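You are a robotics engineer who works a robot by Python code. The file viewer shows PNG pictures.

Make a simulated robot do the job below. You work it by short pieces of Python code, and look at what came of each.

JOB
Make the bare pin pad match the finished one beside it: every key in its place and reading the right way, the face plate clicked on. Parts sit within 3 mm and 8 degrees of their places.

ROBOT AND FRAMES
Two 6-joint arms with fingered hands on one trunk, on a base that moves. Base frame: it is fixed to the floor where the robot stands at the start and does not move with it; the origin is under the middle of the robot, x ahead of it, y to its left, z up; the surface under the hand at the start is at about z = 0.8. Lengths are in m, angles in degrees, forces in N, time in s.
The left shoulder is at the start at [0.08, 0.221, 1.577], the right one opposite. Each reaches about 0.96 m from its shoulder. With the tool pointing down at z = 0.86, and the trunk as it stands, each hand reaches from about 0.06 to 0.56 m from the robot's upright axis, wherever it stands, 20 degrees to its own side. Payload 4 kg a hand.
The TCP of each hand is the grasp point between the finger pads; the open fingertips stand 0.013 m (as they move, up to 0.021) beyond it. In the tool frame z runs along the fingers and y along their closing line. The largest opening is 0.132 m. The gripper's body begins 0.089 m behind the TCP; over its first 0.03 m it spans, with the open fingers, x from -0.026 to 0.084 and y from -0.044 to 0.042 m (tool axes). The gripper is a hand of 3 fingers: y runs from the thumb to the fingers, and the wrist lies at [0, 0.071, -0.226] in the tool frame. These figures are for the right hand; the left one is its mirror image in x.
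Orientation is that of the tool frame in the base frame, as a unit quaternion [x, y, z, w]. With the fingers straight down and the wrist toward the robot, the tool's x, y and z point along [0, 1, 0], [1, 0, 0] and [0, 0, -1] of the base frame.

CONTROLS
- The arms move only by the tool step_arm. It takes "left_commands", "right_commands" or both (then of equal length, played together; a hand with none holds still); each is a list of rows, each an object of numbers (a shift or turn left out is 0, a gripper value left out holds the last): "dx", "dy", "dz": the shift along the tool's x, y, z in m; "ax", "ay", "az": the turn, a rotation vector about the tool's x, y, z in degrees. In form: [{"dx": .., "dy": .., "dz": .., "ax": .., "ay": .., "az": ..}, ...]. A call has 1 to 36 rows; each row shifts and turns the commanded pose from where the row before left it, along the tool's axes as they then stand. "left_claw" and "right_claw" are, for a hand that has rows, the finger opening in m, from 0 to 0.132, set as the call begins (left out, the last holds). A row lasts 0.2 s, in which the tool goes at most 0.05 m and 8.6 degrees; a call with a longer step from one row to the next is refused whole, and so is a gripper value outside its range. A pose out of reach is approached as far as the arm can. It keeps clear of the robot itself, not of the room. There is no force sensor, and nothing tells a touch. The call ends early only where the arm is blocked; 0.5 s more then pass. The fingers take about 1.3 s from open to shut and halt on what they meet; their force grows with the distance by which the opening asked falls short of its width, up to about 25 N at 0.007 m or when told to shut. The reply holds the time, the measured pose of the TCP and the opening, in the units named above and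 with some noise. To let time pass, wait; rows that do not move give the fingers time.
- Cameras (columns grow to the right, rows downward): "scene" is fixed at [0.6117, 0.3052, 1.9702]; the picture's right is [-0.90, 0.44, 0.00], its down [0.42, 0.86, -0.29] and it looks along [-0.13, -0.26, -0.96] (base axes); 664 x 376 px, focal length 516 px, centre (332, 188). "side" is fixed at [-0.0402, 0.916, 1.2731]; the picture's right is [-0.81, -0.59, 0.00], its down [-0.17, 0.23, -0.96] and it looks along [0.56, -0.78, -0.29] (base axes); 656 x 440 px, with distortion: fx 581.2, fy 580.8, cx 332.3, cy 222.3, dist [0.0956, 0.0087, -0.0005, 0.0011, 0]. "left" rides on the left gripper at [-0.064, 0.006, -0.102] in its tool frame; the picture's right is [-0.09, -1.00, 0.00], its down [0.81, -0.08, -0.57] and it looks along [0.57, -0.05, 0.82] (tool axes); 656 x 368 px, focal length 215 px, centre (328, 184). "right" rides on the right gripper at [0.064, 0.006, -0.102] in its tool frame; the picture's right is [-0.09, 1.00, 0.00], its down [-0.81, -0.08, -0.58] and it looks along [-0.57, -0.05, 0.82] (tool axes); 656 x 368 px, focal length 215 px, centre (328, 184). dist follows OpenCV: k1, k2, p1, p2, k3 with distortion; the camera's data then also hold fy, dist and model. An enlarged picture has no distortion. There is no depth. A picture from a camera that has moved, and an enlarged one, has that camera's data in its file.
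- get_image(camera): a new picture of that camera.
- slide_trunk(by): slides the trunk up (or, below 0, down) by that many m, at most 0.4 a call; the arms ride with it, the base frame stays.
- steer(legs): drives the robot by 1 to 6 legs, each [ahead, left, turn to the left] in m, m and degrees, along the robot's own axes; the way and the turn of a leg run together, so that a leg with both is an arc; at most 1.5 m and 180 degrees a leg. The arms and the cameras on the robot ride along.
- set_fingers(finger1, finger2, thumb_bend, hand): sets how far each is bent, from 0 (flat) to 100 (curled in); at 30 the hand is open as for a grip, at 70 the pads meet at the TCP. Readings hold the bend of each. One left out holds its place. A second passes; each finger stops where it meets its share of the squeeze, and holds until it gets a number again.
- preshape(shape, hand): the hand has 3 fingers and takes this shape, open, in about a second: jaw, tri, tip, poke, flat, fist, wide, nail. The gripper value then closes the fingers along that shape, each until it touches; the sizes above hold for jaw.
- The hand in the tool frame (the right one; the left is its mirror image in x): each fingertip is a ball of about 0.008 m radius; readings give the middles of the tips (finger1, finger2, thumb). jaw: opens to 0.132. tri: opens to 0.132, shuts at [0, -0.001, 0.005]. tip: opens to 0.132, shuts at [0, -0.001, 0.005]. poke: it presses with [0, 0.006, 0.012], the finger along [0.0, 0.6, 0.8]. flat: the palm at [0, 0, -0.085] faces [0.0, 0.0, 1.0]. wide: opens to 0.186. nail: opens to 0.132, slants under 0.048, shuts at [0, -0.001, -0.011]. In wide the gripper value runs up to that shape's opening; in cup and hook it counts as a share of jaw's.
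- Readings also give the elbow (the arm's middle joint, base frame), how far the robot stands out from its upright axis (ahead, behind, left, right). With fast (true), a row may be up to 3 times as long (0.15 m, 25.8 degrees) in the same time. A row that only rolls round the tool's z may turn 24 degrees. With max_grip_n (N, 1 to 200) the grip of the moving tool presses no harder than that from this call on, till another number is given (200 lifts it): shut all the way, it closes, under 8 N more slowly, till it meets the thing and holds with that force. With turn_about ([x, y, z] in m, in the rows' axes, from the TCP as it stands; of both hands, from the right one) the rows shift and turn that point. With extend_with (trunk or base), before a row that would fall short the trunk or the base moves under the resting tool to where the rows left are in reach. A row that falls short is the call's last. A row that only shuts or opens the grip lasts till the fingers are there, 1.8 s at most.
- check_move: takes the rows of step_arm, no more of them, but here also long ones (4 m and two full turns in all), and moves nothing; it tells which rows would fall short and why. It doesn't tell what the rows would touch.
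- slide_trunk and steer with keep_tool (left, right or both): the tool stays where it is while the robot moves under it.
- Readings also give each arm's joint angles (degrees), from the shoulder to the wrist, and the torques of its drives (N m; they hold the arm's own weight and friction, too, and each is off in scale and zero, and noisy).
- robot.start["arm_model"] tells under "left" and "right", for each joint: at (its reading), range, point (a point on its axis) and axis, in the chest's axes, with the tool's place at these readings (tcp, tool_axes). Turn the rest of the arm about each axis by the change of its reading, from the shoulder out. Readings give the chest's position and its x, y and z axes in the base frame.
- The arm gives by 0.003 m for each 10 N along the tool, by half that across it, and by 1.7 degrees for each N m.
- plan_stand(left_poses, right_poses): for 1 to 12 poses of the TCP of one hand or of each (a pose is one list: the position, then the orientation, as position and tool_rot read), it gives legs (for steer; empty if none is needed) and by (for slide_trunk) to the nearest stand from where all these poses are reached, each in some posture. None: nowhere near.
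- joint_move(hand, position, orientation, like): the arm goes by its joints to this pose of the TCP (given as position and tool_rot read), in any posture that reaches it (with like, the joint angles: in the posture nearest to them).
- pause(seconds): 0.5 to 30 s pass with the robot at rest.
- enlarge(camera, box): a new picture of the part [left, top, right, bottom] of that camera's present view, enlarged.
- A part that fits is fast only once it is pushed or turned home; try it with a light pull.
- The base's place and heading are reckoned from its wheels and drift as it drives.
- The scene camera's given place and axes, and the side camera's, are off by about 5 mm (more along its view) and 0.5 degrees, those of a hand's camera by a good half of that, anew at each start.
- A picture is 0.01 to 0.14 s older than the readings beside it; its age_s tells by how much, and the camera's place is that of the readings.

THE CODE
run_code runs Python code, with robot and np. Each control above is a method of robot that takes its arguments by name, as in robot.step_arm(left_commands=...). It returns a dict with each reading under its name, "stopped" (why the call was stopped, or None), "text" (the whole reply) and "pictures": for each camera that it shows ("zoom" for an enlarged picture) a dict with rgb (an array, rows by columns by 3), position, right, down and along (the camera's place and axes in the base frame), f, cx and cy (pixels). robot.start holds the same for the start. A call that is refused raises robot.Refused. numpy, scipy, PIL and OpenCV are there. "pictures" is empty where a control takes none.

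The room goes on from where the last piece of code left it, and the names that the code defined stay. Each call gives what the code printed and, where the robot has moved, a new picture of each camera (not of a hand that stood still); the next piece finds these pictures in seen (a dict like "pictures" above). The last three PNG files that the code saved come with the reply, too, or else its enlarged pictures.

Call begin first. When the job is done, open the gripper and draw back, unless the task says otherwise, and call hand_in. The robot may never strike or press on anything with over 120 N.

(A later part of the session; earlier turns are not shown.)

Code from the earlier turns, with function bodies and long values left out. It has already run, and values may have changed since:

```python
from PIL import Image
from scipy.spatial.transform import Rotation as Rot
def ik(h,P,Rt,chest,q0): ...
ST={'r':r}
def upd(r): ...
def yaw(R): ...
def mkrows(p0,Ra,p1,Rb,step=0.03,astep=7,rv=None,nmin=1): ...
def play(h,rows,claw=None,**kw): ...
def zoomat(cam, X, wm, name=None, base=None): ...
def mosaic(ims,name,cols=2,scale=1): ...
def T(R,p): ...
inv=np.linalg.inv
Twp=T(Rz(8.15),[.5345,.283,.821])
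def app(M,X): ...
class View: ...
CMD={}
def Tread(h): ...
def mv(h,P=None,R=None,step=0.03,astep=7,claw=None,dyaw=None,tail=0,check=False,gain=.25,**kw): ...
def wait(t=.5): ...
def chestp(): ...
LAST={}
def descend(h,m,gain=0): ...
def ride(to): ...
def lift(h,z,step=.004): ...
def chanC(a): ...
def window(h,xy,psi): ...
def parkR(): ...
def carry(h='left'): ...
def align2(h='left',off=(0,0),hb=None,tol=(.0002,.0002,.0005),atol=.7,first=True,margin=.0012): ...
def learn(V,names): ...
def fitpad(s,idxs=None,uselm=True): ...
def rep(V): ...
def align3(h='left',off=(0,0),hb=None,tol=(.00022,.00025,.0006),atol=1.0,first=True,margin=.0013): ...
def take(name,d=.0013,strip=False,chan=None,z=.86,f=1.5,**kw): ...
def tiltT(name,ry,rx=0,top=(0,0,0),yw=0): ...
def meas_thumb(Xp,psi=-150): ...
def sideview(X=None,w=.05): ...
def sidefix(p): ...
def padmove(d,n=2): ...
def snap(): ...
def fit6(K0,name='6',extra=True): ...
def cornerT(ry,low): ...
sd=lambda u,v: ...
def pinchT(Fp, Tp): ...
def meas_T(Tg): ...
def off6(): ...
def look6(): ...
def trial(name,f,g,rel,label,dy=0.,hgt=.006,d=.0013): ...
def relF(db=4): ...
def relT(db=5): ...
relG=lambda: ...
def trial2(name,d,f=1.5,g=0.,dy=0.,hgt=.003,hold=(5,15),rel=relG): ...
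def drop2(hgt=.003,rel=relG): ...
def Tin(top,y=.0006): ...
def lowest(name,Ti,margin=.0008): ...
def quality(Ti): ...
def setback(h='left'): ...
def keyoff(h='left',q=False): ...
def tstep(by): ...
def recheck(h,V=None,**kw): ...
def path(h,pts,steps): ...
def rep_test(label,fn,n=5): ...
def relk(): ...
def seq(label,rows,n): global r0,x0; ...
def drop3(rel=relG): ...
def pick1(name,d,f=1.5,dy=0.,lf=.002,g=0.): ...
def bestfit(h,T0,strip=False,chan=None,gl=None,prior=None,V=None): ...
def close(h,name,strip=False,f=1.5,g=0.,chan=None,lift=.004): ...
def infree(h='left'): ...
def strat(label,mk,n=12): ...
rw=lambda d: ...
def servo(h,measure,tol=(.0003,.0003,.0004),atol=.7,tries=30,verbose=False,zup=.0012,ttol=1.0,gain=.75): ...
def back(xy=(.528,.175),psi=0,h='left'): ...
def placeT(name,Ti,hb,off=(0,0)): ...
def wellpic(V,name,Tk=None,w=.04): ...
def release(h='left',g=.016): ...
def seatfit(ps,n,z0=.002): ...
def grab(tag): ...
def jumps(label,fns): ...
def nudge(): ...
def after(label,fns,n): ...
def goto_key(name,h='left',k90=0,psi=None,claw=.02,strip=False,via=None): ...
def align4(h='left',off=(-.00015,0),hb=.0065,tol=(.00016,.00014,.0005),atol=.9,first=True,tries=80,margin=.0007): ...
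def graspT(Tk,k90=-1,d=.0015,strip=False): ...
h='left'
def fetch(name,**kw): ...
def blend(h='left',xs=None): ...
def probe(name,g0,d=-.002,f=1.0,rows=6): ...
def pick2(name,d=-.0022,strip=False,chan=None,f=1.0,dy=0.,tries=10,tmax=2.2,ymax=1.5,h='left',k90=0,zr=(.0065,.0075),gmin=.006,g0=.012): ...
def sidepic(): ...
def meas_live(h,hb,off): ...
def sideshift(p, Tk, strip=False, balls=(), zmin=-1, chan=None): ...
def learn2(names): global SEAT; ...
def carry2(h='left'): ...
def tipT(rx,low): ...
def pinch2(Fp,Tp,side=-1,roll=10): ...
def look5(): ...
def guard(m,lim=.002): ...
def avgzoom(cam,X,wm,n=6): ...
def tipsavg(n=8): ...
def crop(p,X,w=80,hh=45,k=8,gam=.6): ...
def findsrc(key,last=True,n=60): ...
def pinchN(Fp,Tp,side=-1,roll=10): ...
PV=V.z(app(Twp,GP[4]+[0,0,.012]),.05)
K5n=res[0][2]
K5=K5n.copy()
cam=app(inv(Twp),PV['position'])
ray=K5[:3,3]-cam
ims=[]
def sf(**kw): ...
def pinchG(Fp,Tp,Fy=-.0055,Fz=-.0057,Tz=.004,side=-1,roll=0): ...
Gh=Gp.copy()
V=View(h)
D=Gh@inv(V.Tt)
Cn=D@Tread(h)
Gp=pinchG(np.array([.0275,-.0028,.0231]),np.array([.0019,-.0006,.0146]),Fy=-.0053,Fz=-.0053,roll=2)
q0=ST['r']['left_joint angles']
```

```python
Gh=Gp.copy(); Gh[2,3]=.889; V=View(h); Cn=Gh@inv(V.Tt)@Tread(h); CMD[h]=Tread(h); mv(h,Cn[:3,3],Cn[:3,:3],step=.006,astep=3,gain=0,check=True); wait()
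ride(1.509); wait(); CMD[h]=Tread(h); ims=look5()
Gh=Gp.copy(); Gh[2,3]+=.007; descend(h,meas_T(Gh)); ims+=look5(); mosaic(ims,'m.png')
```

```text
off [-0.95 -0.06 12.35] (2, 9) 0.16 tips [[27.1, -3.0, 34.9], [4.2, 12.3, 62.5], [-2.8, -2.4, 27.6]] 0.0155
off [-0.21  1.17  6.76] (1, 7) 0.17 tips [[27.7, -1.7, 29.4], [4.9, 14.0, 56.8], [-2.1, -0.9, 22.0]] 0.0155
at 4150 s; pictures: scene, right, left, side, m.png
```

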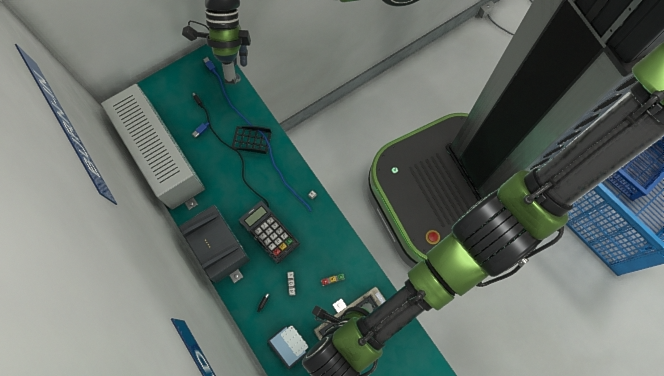

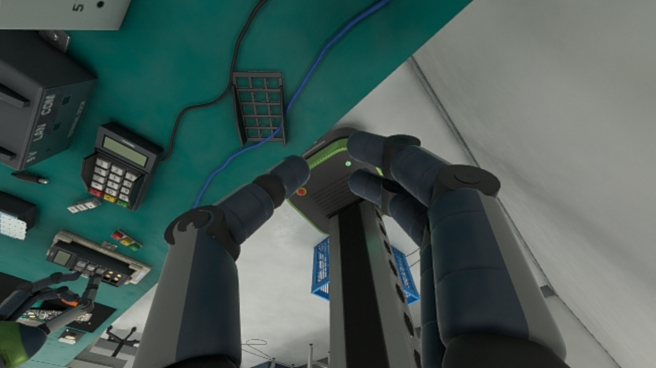

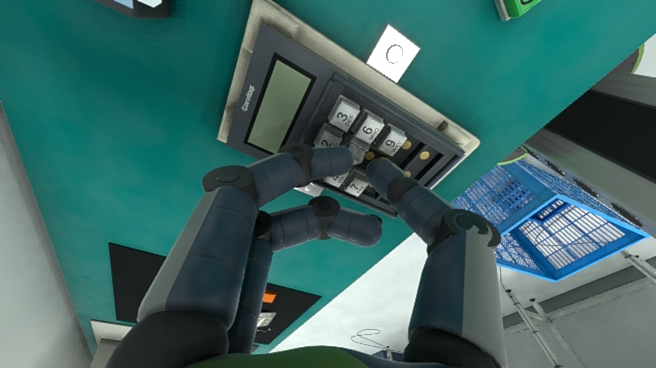

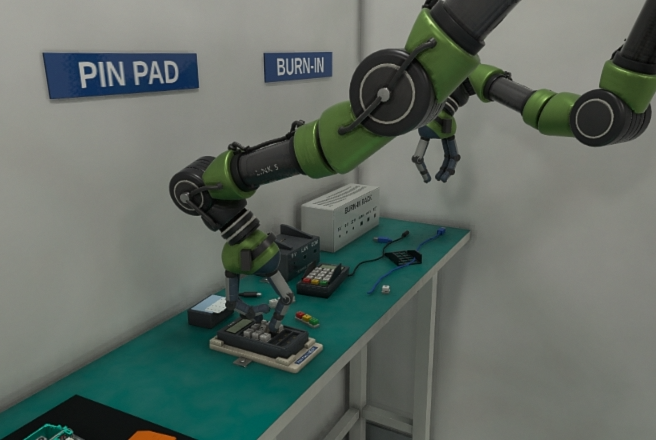

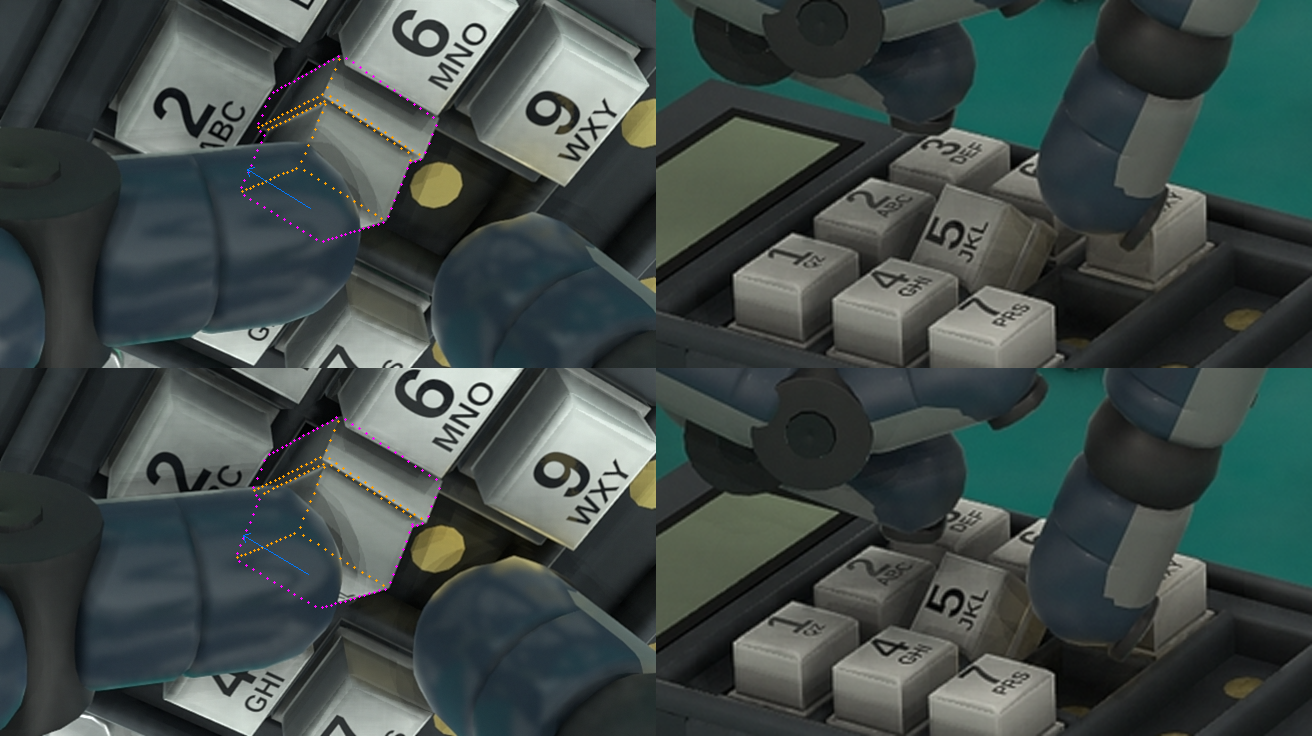

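```python
grip_=play(h,[{}]*1,None,max_grip_n=8); print(ST['r']['left_shape'],ST['r']['left_bend'])
sf(thumb_bend=57.5); wait(); print(np.array(ST['r']['left_fingertips'])*1000,ST['r']['left_bend'])
Gh=Gp.copy(); Gh[2,3]+=.0025; CMD[h]=Tread(h); descend(h,meas_T(Gh)); print(servo(h,guard(meas_T(Gh),.003),tol=(.0003,.0003,.0006),tries=40)); ims=look5(); mosaic(ims,'m.png')
```

```text
fingers [78.0, 93.0, 56.0]
[[-12.3  -4.9  -4.8]
 [ 12.3 -19.8 -31.1]
 [ -0.6 -31.5   4. ]] [78.0, 93.0, 57.0]
True
off [0.21 0.01 2.07] (1, 8) 0.19 tips [[26.1, -3.5, 26.9], [5.3, 12.8, 52.1], [-1.1, -2.4, 17.5]] 0.014
at 4166 s; pictures: scene, left, side, m.png
```

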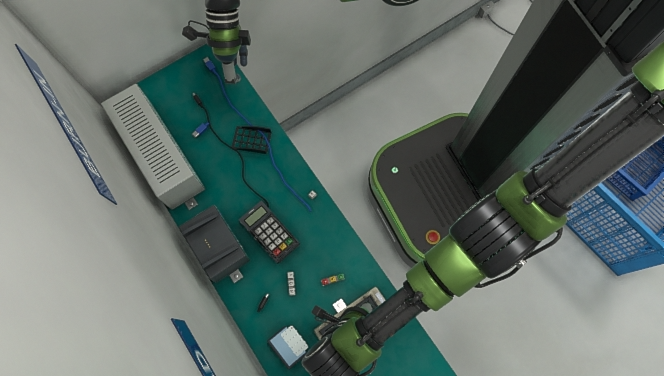

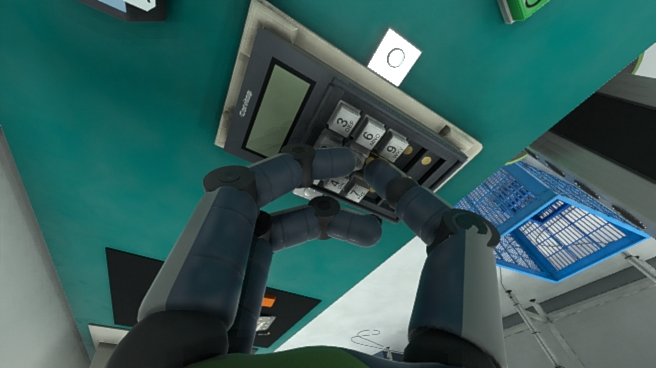

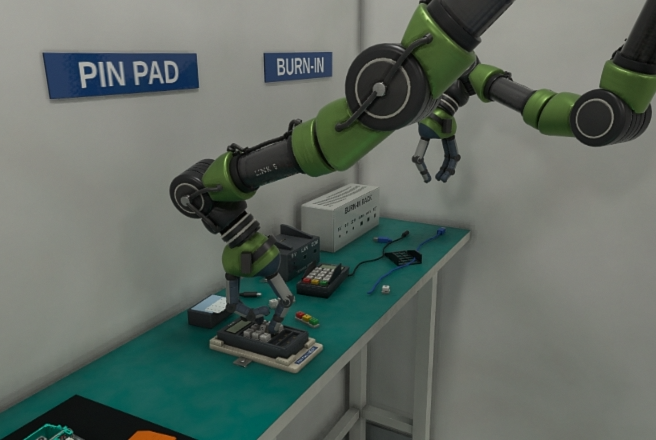

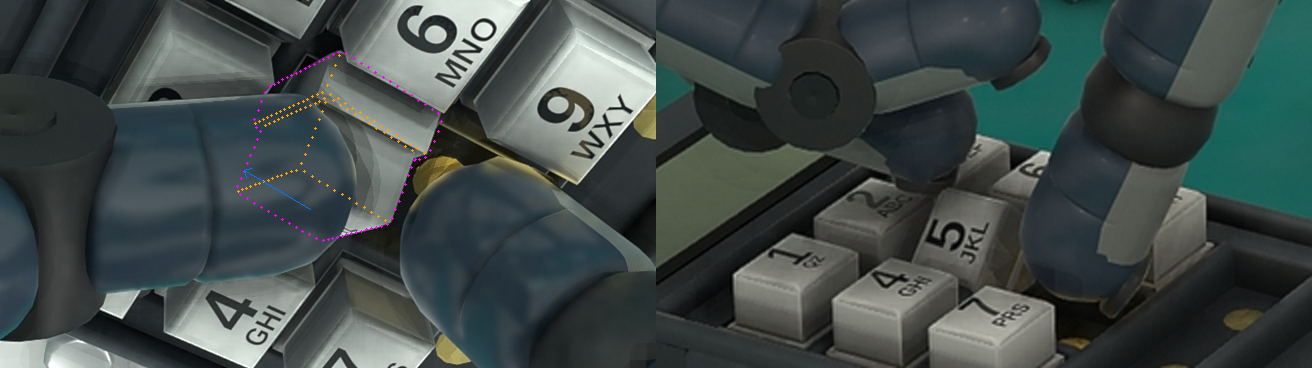

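```python
CMD[h]=Tread(h); padmove([0,0,.0035],2); ims=look5(); print(ST['r']['left_fingertips'])
Gh=Gp.copy(); Gh[:3,3]+=Twp[:3,:3]@[.0018,0,.0045]; print(servo(h,guard(meas_T(Gh),.003),tol=(.0003,.0003,.0006),tries=40)); ims+=look5()
e=LAST['eoff']; CMD[h]=Tread(h); padmove([.0018-e[0],-e[1],.0015-e[2]],3); ims+=look5(); print(ST['r']['left_fingertips']); mosaic(ims,'m.png')
```

```text
off [-0.56 -0.1   3.84] (1, 8) 0.17 tips [[27.2, -2.5, 28.0], [4.5, 12.7, 53.9], [-1.9, -2.5, 19.3]] 0.0145
[[-0.0117, -0.0049, -0.0063], [0.0123, -0.0198, -0.0311], [-0.0004, -0.0314, 0.0032]]
True
off [1.95 0.07 4.08] (1, 9) 0.2 tips [[29.0, -2.8, 27.4], [7.2, 12.9, 54.2], [0.6, -2.4, 19.6]] 0.0145
off [ 1.45 -0.14  2.41] (1, 9) 0.18 tips [[28.5, -3.0, 25.7], [6.7, 12.7, 52.5], [1.5, -1.1, 17.2]] 0.0145
[[-0.0119, -0.0057, -0.0054], [0.0123, -0.0198, -0.0311], [0.0003, -0.0295, 0.0039]]
at 4172 s; pictures: scene, side, m.png
```

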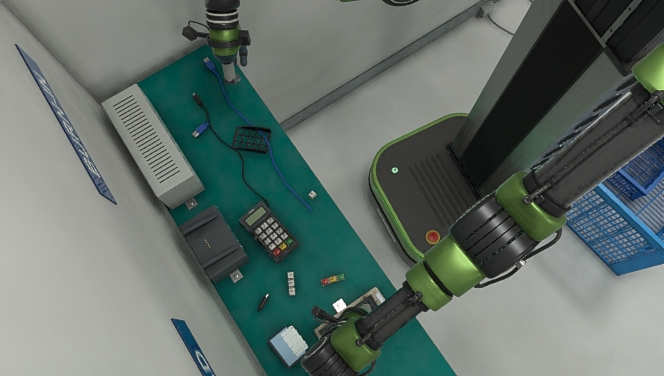

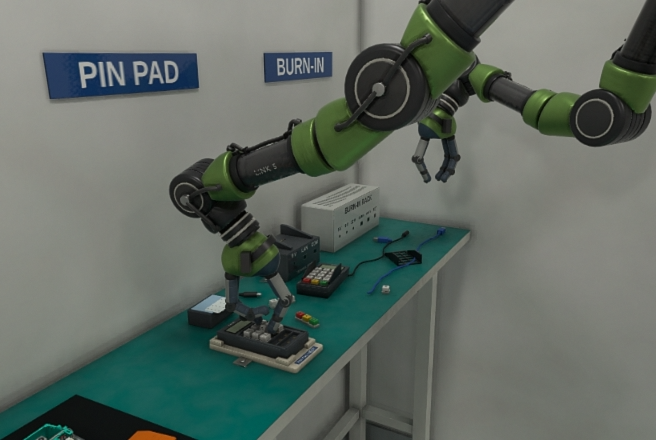

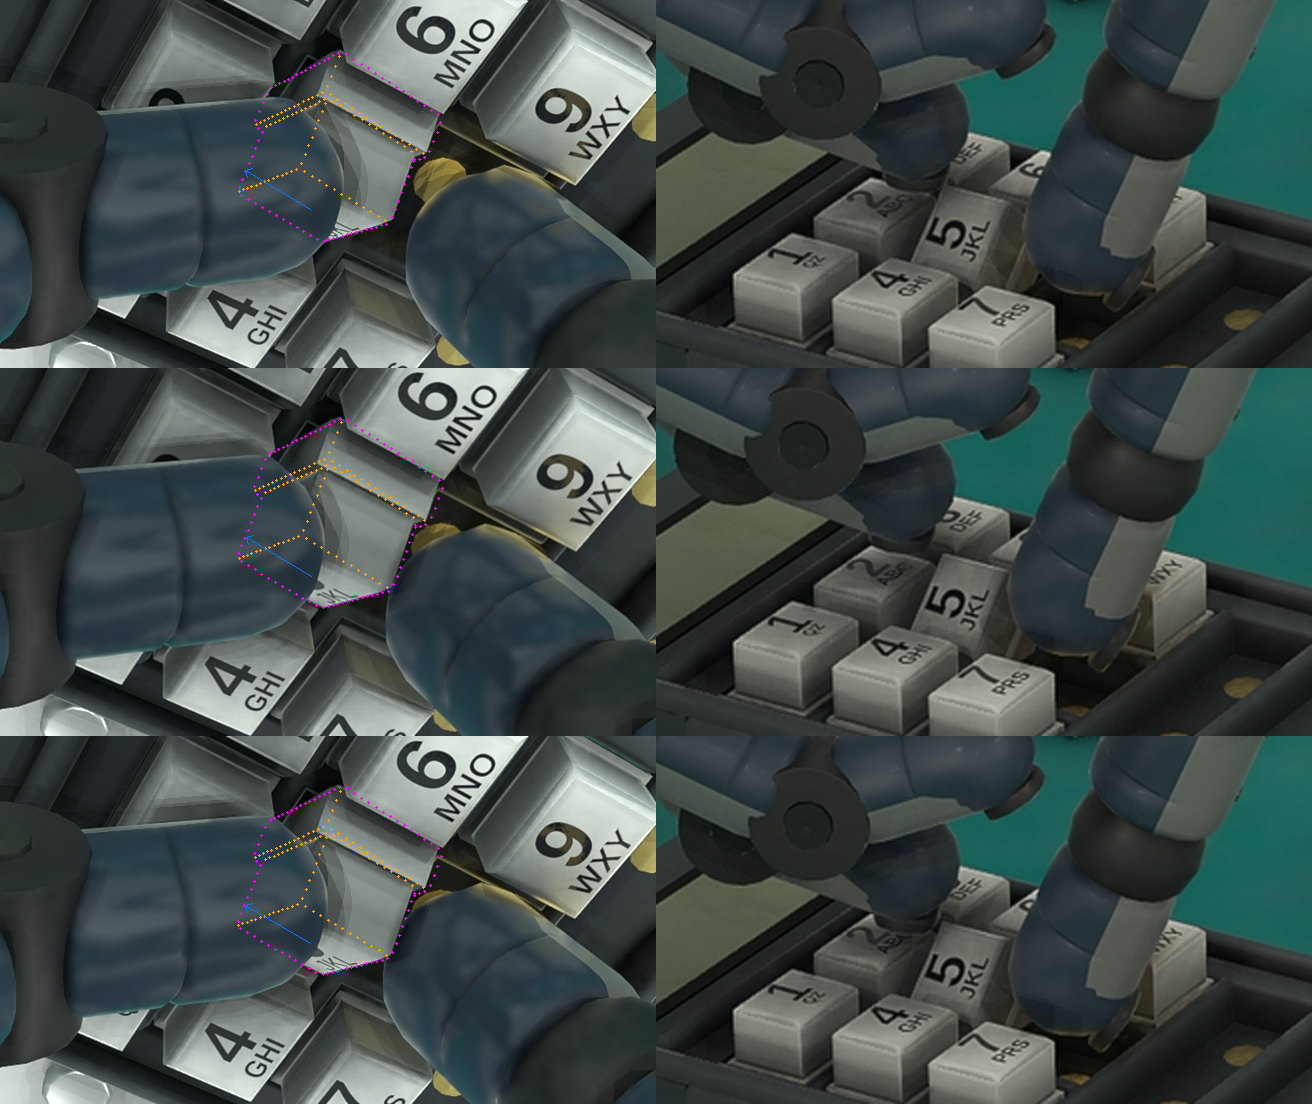

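```python
e=LAST['eoff']; CMD[h]=Tread(h); padmove([.0014-e[0],-e[1]+.0002,.0004-e[2]],2); ims=look5(); print(ST['r']['left_fingertips'])
p=avgzoom('side',app(Twp,[.016,.0,.018]),.05,4); a,f=crop(p,app(Twp,[.016,.0,.018]),160,90,8,.7); Image.fromarray(a).save('a.png'); mosaic(ims,'m.png')
```

```text
off [2.61 1.01 0.37] (1, 9) 0.17 tips [[29.7, -1.8, 23.6], [7.8, 13.9, 50.5], [1.6, -0.4, 14.4]] 0.0151
[[-0.0119, -0.0057, -0.0054], [0.0123, -0.0198, -0.0311], [0.0003, -0.0307, 0.0047]]
at 4174 s; pictures: scene, side, a.png, m.png
```

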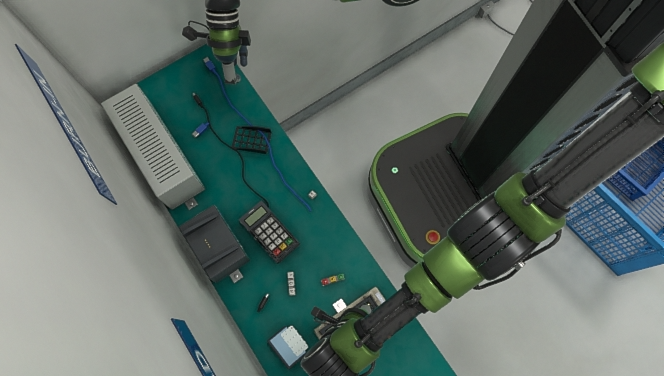

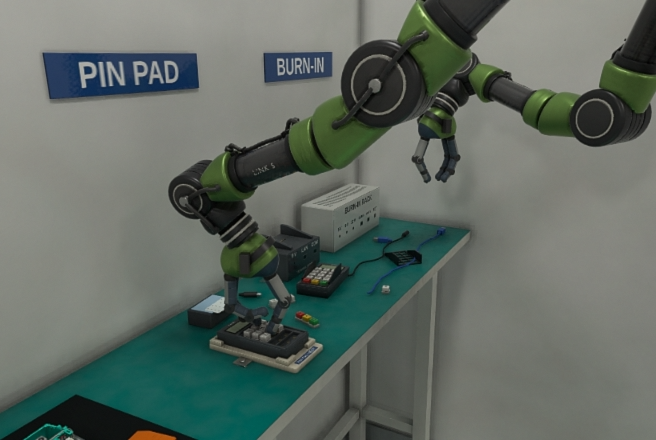

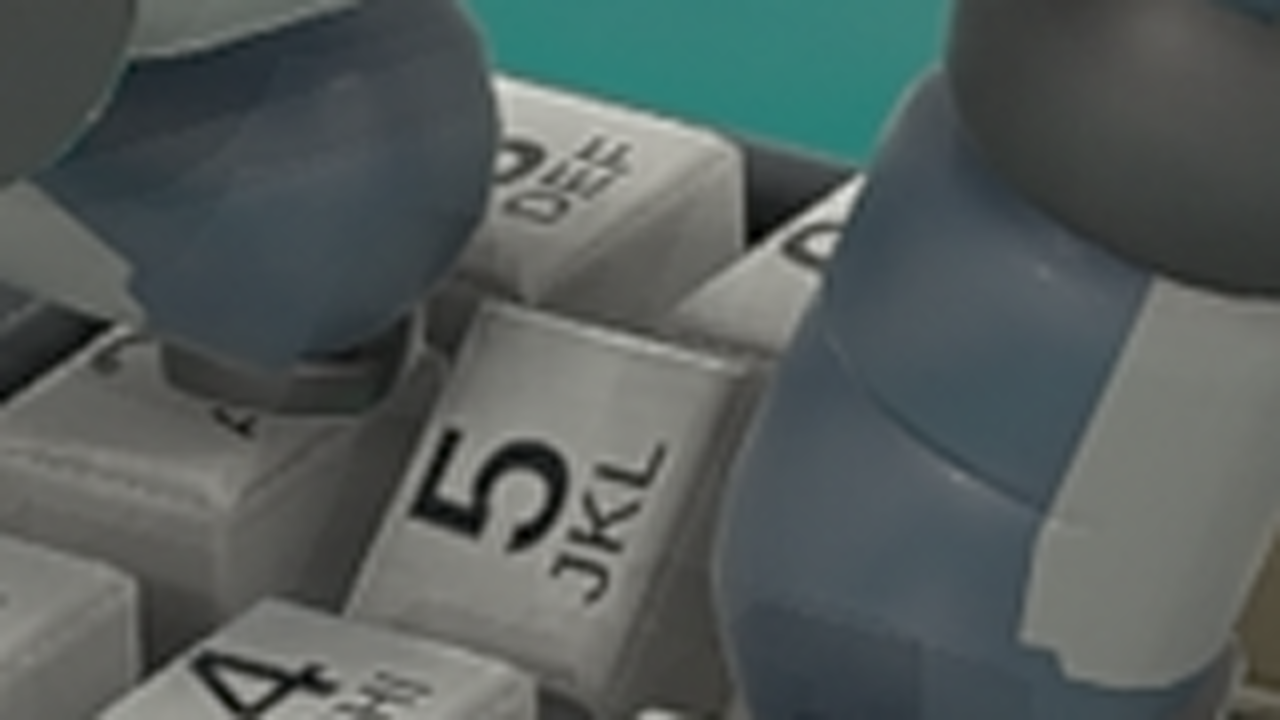

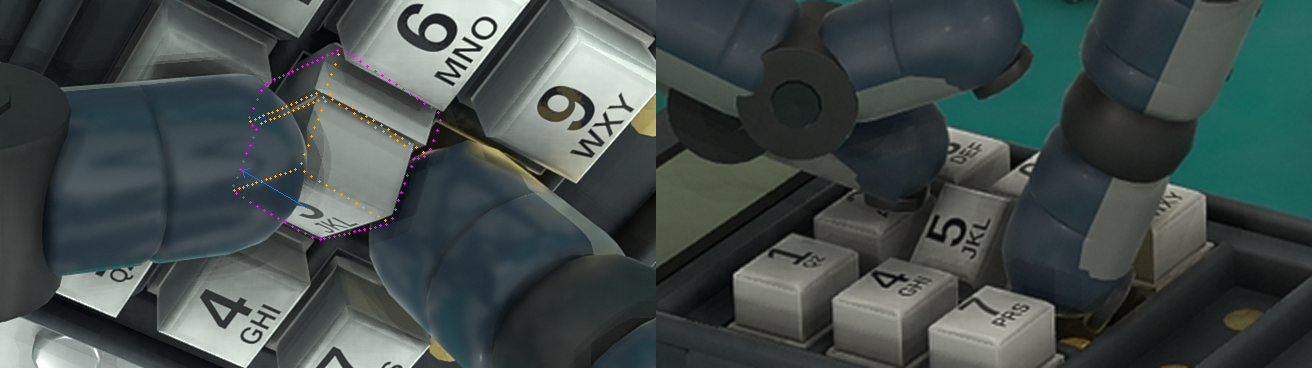

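```python
def goff(tg,tol=(.0004,.0004,.0004),n=12):
    tg=np.array(tg)
    for k in range(n):
        V=View(h); e=(inv(Twp)@V.Tt)[:3,3]-(inv(Twp)@Gp)[:3,3]; print(np.round(e*1000,2),V.n,round(V.err,2),np.round(np.array(ST['r']['left_fingertips'])[[0,2],1:]*1000,1).tolist())
        if np.all(np.abs(e-tg)<tol): return True
        if sum(V.n)<5 or V.err>.35 or np.abs(e-tg).max()>.005: raise Exception('fit')
        CMD[h]=Tread(h); padmove((tg-e)*.8,1)
    return False
print(goff([.0005,.0001,.0003])); ims=look5()
p=avgzoom('side',app(Twp,[.016,.0,.018]),.05,4); a,f=crop(p,app(Twp,[.016,.0,.018]),160,90,8,.7); Image.fromarray(a).save('a.png'); mosaic(ims,'m.png')
```

```text
[2.61 1.02 0.36] (1, 9) 0.16 [[-5.7, -5.4], [-30.7, 4.7]]
[1.2  0.73 0.36] (1, 9) 0.19 [[-5.7, -5.4], [-30.5, 4.2]]
[ 0.47 -0.1   0.22] (1, 9) 0.17 [[-5.8, -5.7], [-29.7, 3.2]]
True
off [-0.3 -0.5  0.2] (1, 9) 0.21 tips [[26.5, -3.1, 23.8], [4.9, 12.4, 50.3], [-0.4, -1.4, 15.7]] 0.0127
at 4178 s; pictures: scene, side, a.png, m.png
```

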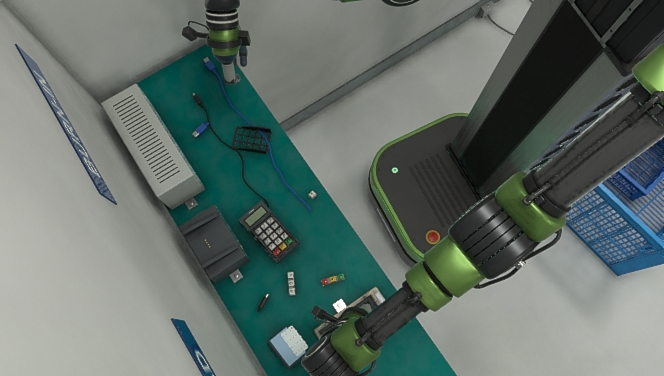

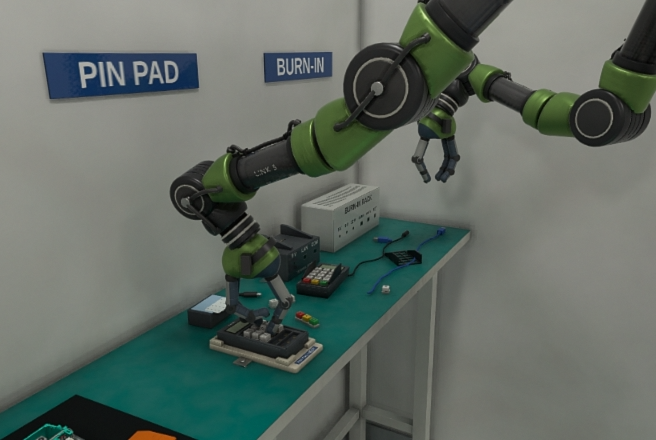

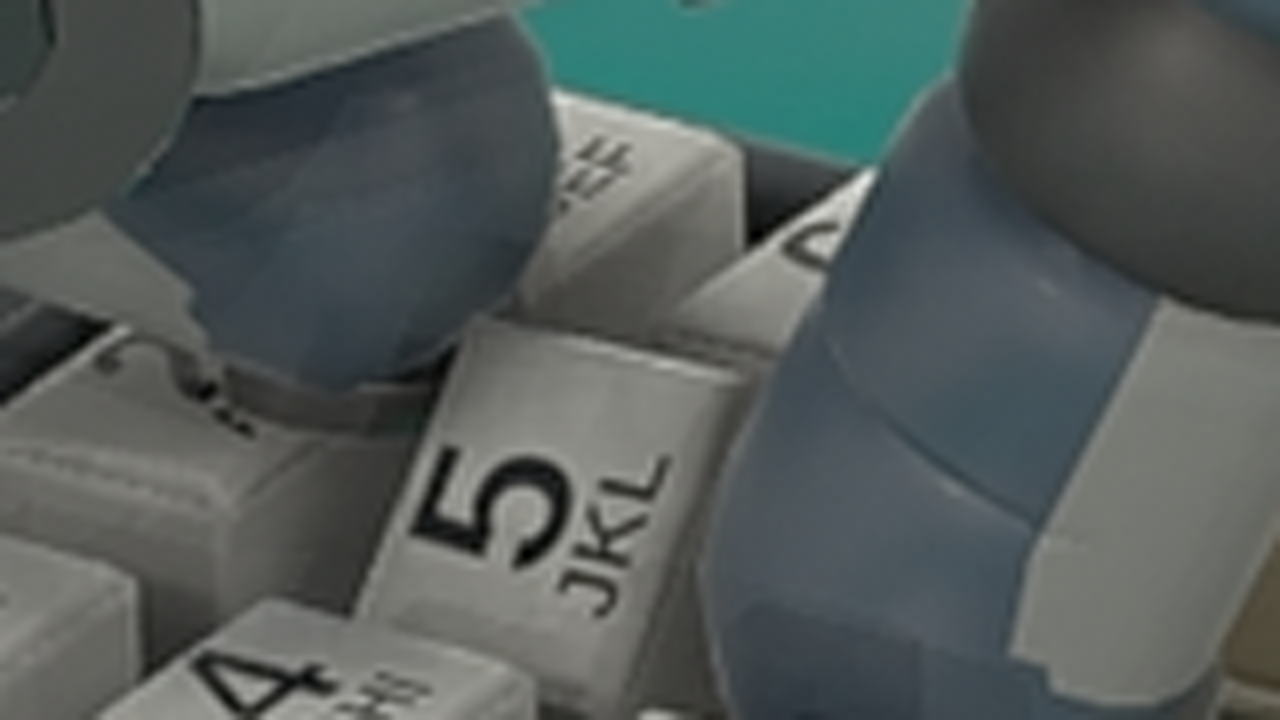

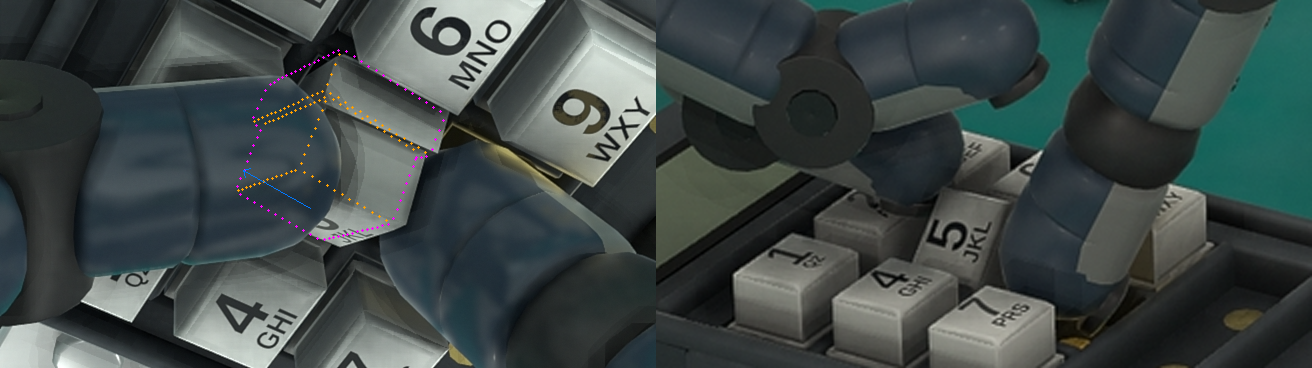

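```python
ims=[]
for b in (59,60):
    sf(thumb_bend=b); wait(); print(ST['r']['left_bend'],np.round(np.array(ST['r']['left_fingertips'])*1000,1).tolist()); ims+=look5()
mosaic(ims,'m.png')
```

```text
[77.0, 93.0, 61.0] [[-11.5, -4.0, -4.8], [12.3, -19.8, -31.1], [-0.8, -26.5, 4.5]]
off [-0.29 -0.99  0.03] (1, 9) 0.18 tips [[28.1, -2.8, 22.7], [4.9, 11.9, 50.2], [3.0, -1.7, 14.2]] 0.0119
[78.0, 93.0, 58.0] [[-12.7, -7.2, -5.0], [12.3, -19.8, -31.1], [-0.4, -27.6, 4.7]]
off [ 0.67 -0.64  0.4 ] (1, 9) 0.16 tips [[26.6, -4.8, 23.2], [5.8, 12.2, 50.5], [2.7, -1.4, 14.3]] 0.011
at 4182 s; pictures: scene, side, m.png
```

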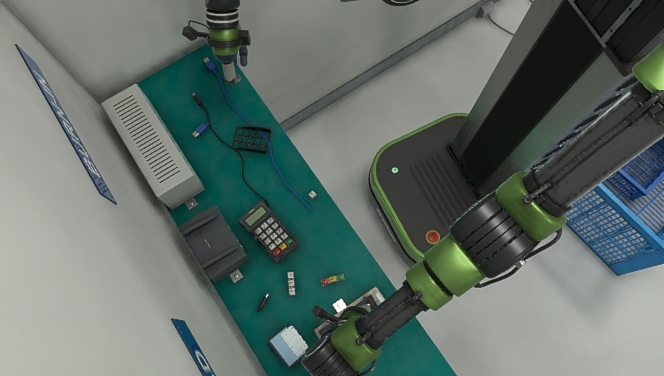

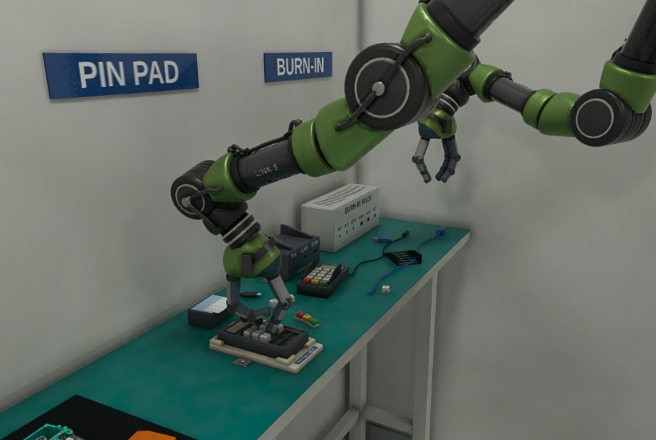

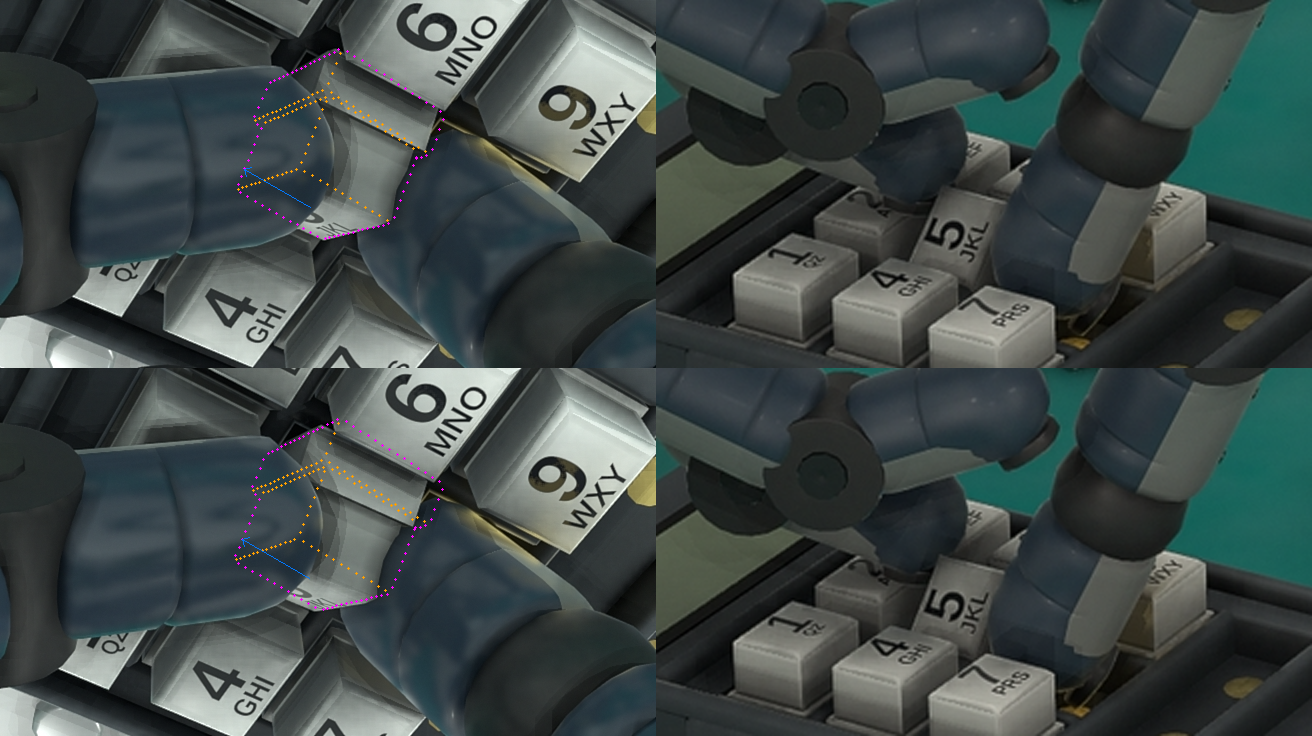

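```python
CMD[h]=Tread(h); C=CMD[h]; P1=C[:3,3]+Twp[:3,:3]@[-.0007,.0003,.0003]; P2=P1+[0,0,.003]
r=play(h,mkrows(C[:3,3],C[:3,:3],P1,C[:3,:3],nmin=2)+mkrows(P1,C[:3,:3],P2,C[:3,:3],nmin=4)+[{}]); wait(); CMD[h]=T(C[:3,:3],P2)
ims=look5(); mosaic(ims,'m.png'); print(ST['r']['left_bend'])
```

```text
off [-1.57 -1.63  3.16] (1, 8) 0.19 tips [[26.3, -3.9, 26.6], [3.6, 11.1, 53.3], [1.2, -1.8, 16.5]] 0.0122
[78.0, 93.0, 60.0]
at 4185 s; pictures: scene, left, side, m.png
```

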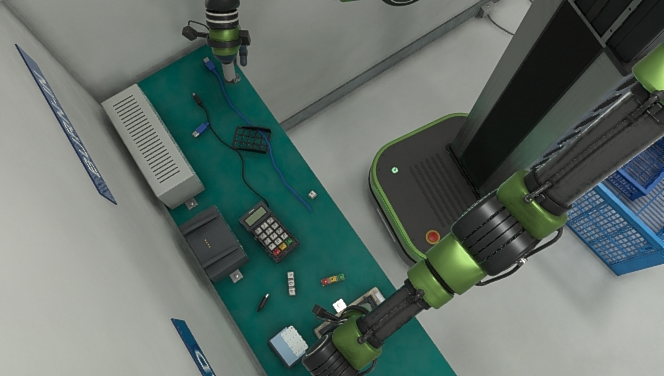

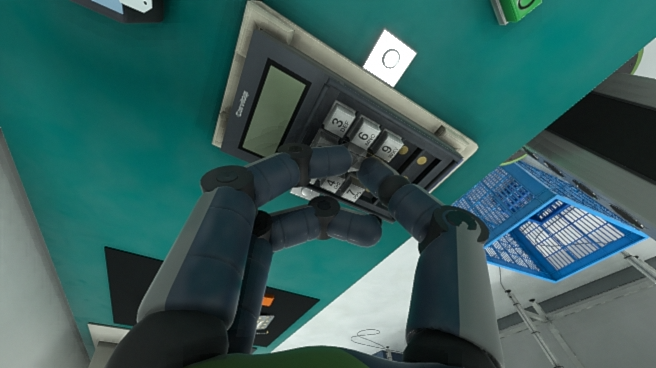

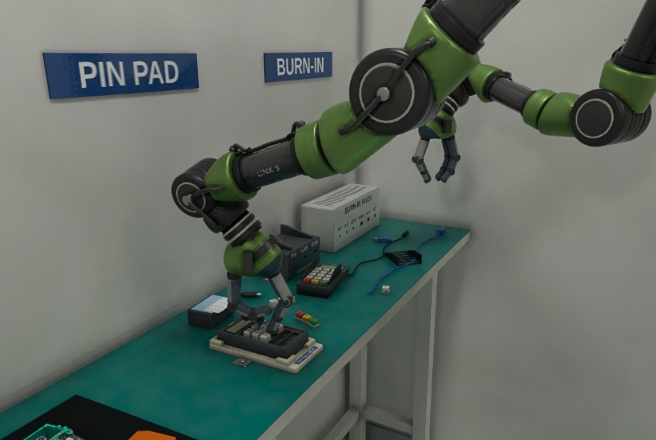

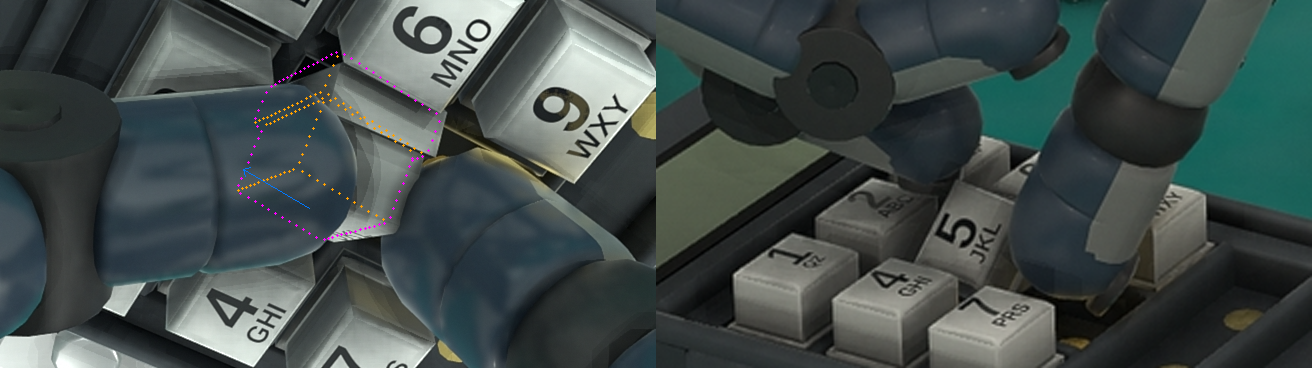

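```python
sf(thumb_bend=57); wait(); CMD[h]=Tread(h); padmove([.002,.001,.007],3); ims=look5()
def offp():
    V=View(h); return ((inv(Twp)@V.Tt)[:3,3]-(inv(Twp)@Gp)[:3,3])*1000
o=offp()
for by in (.008,-.008,.008,-.008,.004,-.004):
    upd(robot.slide_trunk(by=by)); wait(); o2=offp(); print(by,np.round(o2-o,2)); o=o2
for k in range(3):
    sf(thumb_bend=57+(k+1)%2*2); wait(); o2=offp(); print('fingers',np.round(o2-o,2)); o=o2
sf(thumb_bend=57); wait(); ims+=look5(); mosaic(ims,'m.png')
```

```text
off [ 0.82 -0.65 10.77] (1, 8) 0.19 tips [[28.7, -3.5, 33.9], [5.9, 12.2, 60.8], [-1.4, -2.4, 25.1]] 0.0155
0.008 [0.45 0.44 7.67]
-0.008 [-0.69 -0.29 -7.4 ]
0.008 [0.76 0.24 7.8 ]
-0.008 [-0.1  -0.56 -8.33]
0.004 [-0.72  0.32  4.03]
-0.004 [ 0.64 -0.07 -3.63]
fingers [-0.08 -0.03  0.11]
fingers [ 0.06  0.07 -0.12]
fingers [-0.06 -0.07  0.12]
off [ 1.13 -0.53 10.9 ] (2, 8) 0.17 tips [[29.0, -3.3, 34.0], [6.2, 12.3, 61.0], [-1.7, -2.5, 26.2]] 0.0155
at 4202 s; pictures: scene, left, side, m.png
```

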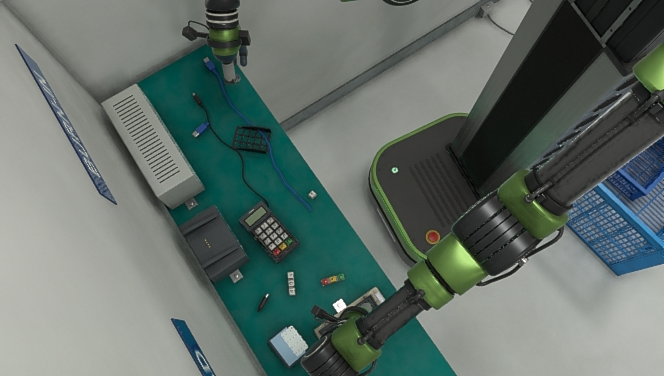

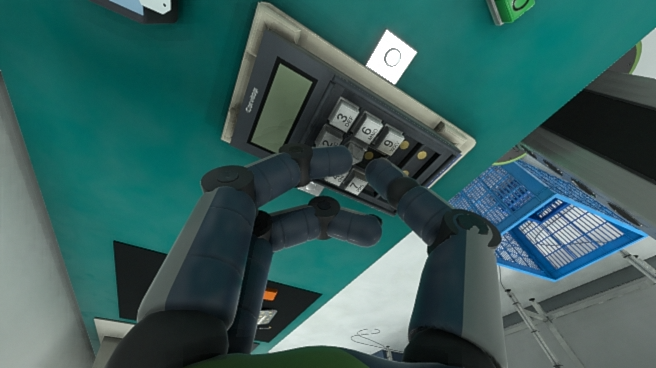

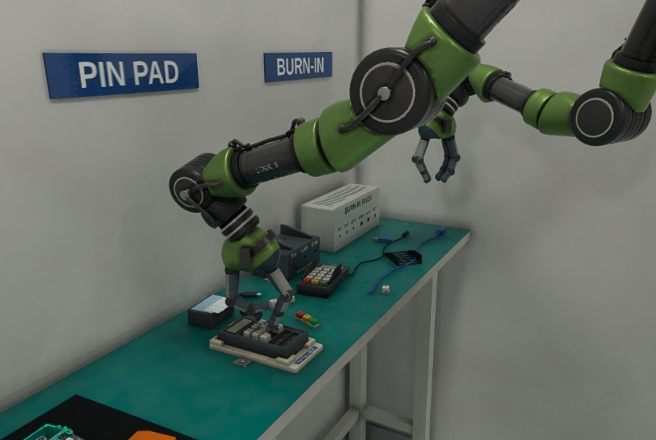

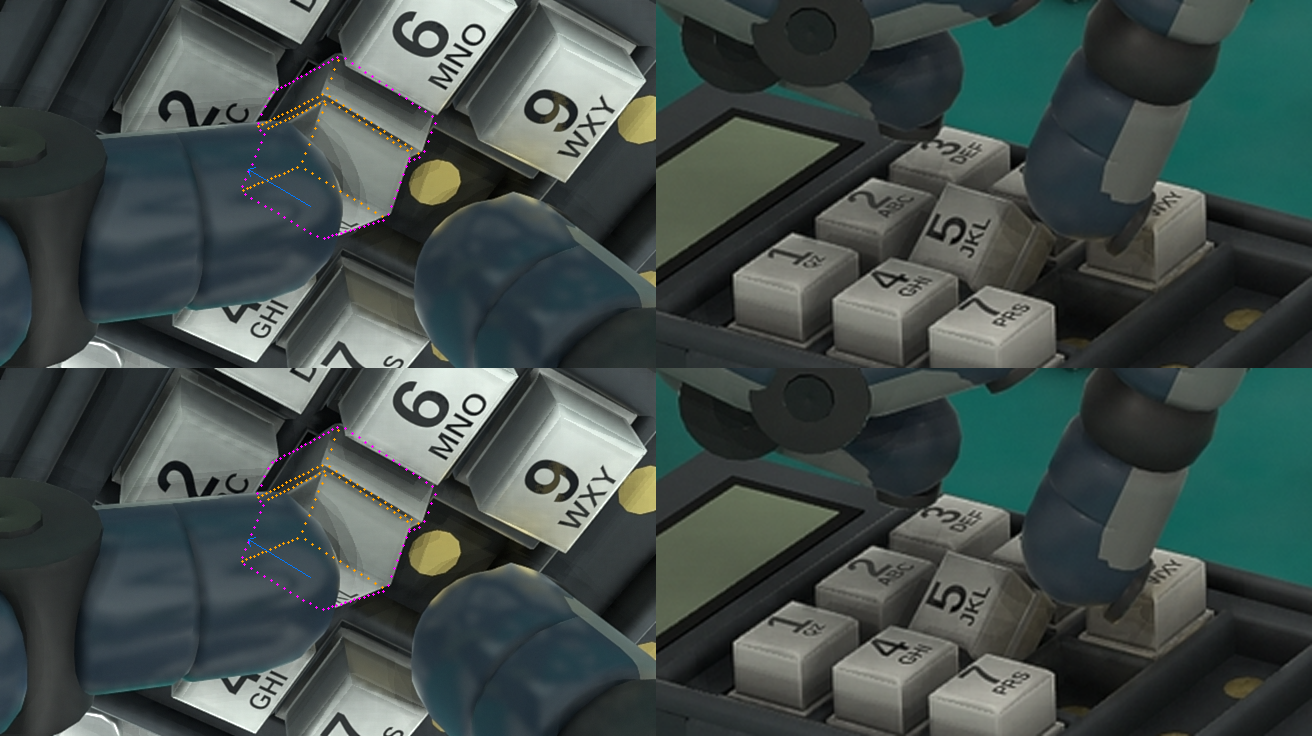

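```python
print(goff([.0018,.0003,.006],tol=(.0006,.0006,.001),n=1) if False else '')
Gh=Gp.copy(); Gh[:3,3]+=Twp[:3,:3]@[.0019,0,.0048]; CMD[h]=Tread(h); descend(h,meas_T(Gh)); print(servo(h,guard(meas_T(Gh),.003),tol=(.0003,.0003,.0006),tries=40))
print(goff([.0017,0,.001],tol=(.0009,.0009,.001),n=5)); print(goff([.0008,0,0],tol=(.0006,.0006,.0005),n=8)); sf(thumb_bend=58); wait()
print(goff([-.0002,-.0002,-.0002],tol=(.0004,.0005,.0004),n=12)); play(h,[{}]*3); wait(); ims=look5()
sf(thumb_bend=60); wait(); ims+=look5(); mosaic(ims,'m.png')
```

```text
True
[ 1.82 -0.04  4.5 ] (1, 8) 0.21 [[-4.9, -5.3], [-32.6, 3.4]]
[ 2.17 -0.48  2.79] (1, 9) 0.18 [[-4.9, -5.3], [-32.6, 3.4]]
[ 2.37 -0.18  1.25] (1, 9) 0.21 [[-4.9, -5.3], [-33.0, 3.1]]
True
[ 2.35 -0.17  1.25] (1, 9) 0.2 [[-4.9, -5.3], [-33.0, 3.1]]
[-1.   -0.41  3.28] (1, 8) 0.14 [[-4.9, -5.3], [-32.1, 5.1]]
[ 2.2   1.62 -1.07] (1, 9) 0.19 [[-6.4, -6.0], [-31.5, 4.0]]
[ 1.9   1.45 -0.96] (1, 9) 0.21 [[-6.2, -6.5], [-31.9, 2.9]]
[0.65 0.93 0.  ] (1, 9) 0.19 [[-5.6, -5.1], [-31.4, 4.2]]
[ 0.75  0.86 -0.07] (1, 9) 0.2 [[-5.6, -5.1], [-31.0, 4.0]]
[0.36 0.64 0.09] (1, 9) 0.18 [[-5.6, -5.1], [-31.0, 4.0]]
[ 0.08  0.39 -0.03] (1, 9) 0.18 [[-6.1, -5.1], [-31.0, 4.0]]
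False
[-0.17  0.26  0.01] (1, 9) 0.19 [[-5.8, -5.1], [-29.9, 3.9]]
True
off [-0.79 -0.   -0.35] (1, 9) 0.17 tips [[26.1, -2.8, 22.5], [4.6, 12.6, 49.9], [-0.9, -1.3, 14.7]] 0.0139
off [-0.42  0.13  0.06] (1, 9) 0.17 tips [[26.5, -2.7, 22.9], [4.9, 12.7, 50.3], [-0.6, -1.2, 14.8]] 0.014
at 4231 s; pictures: scene, left, side, m.png
```

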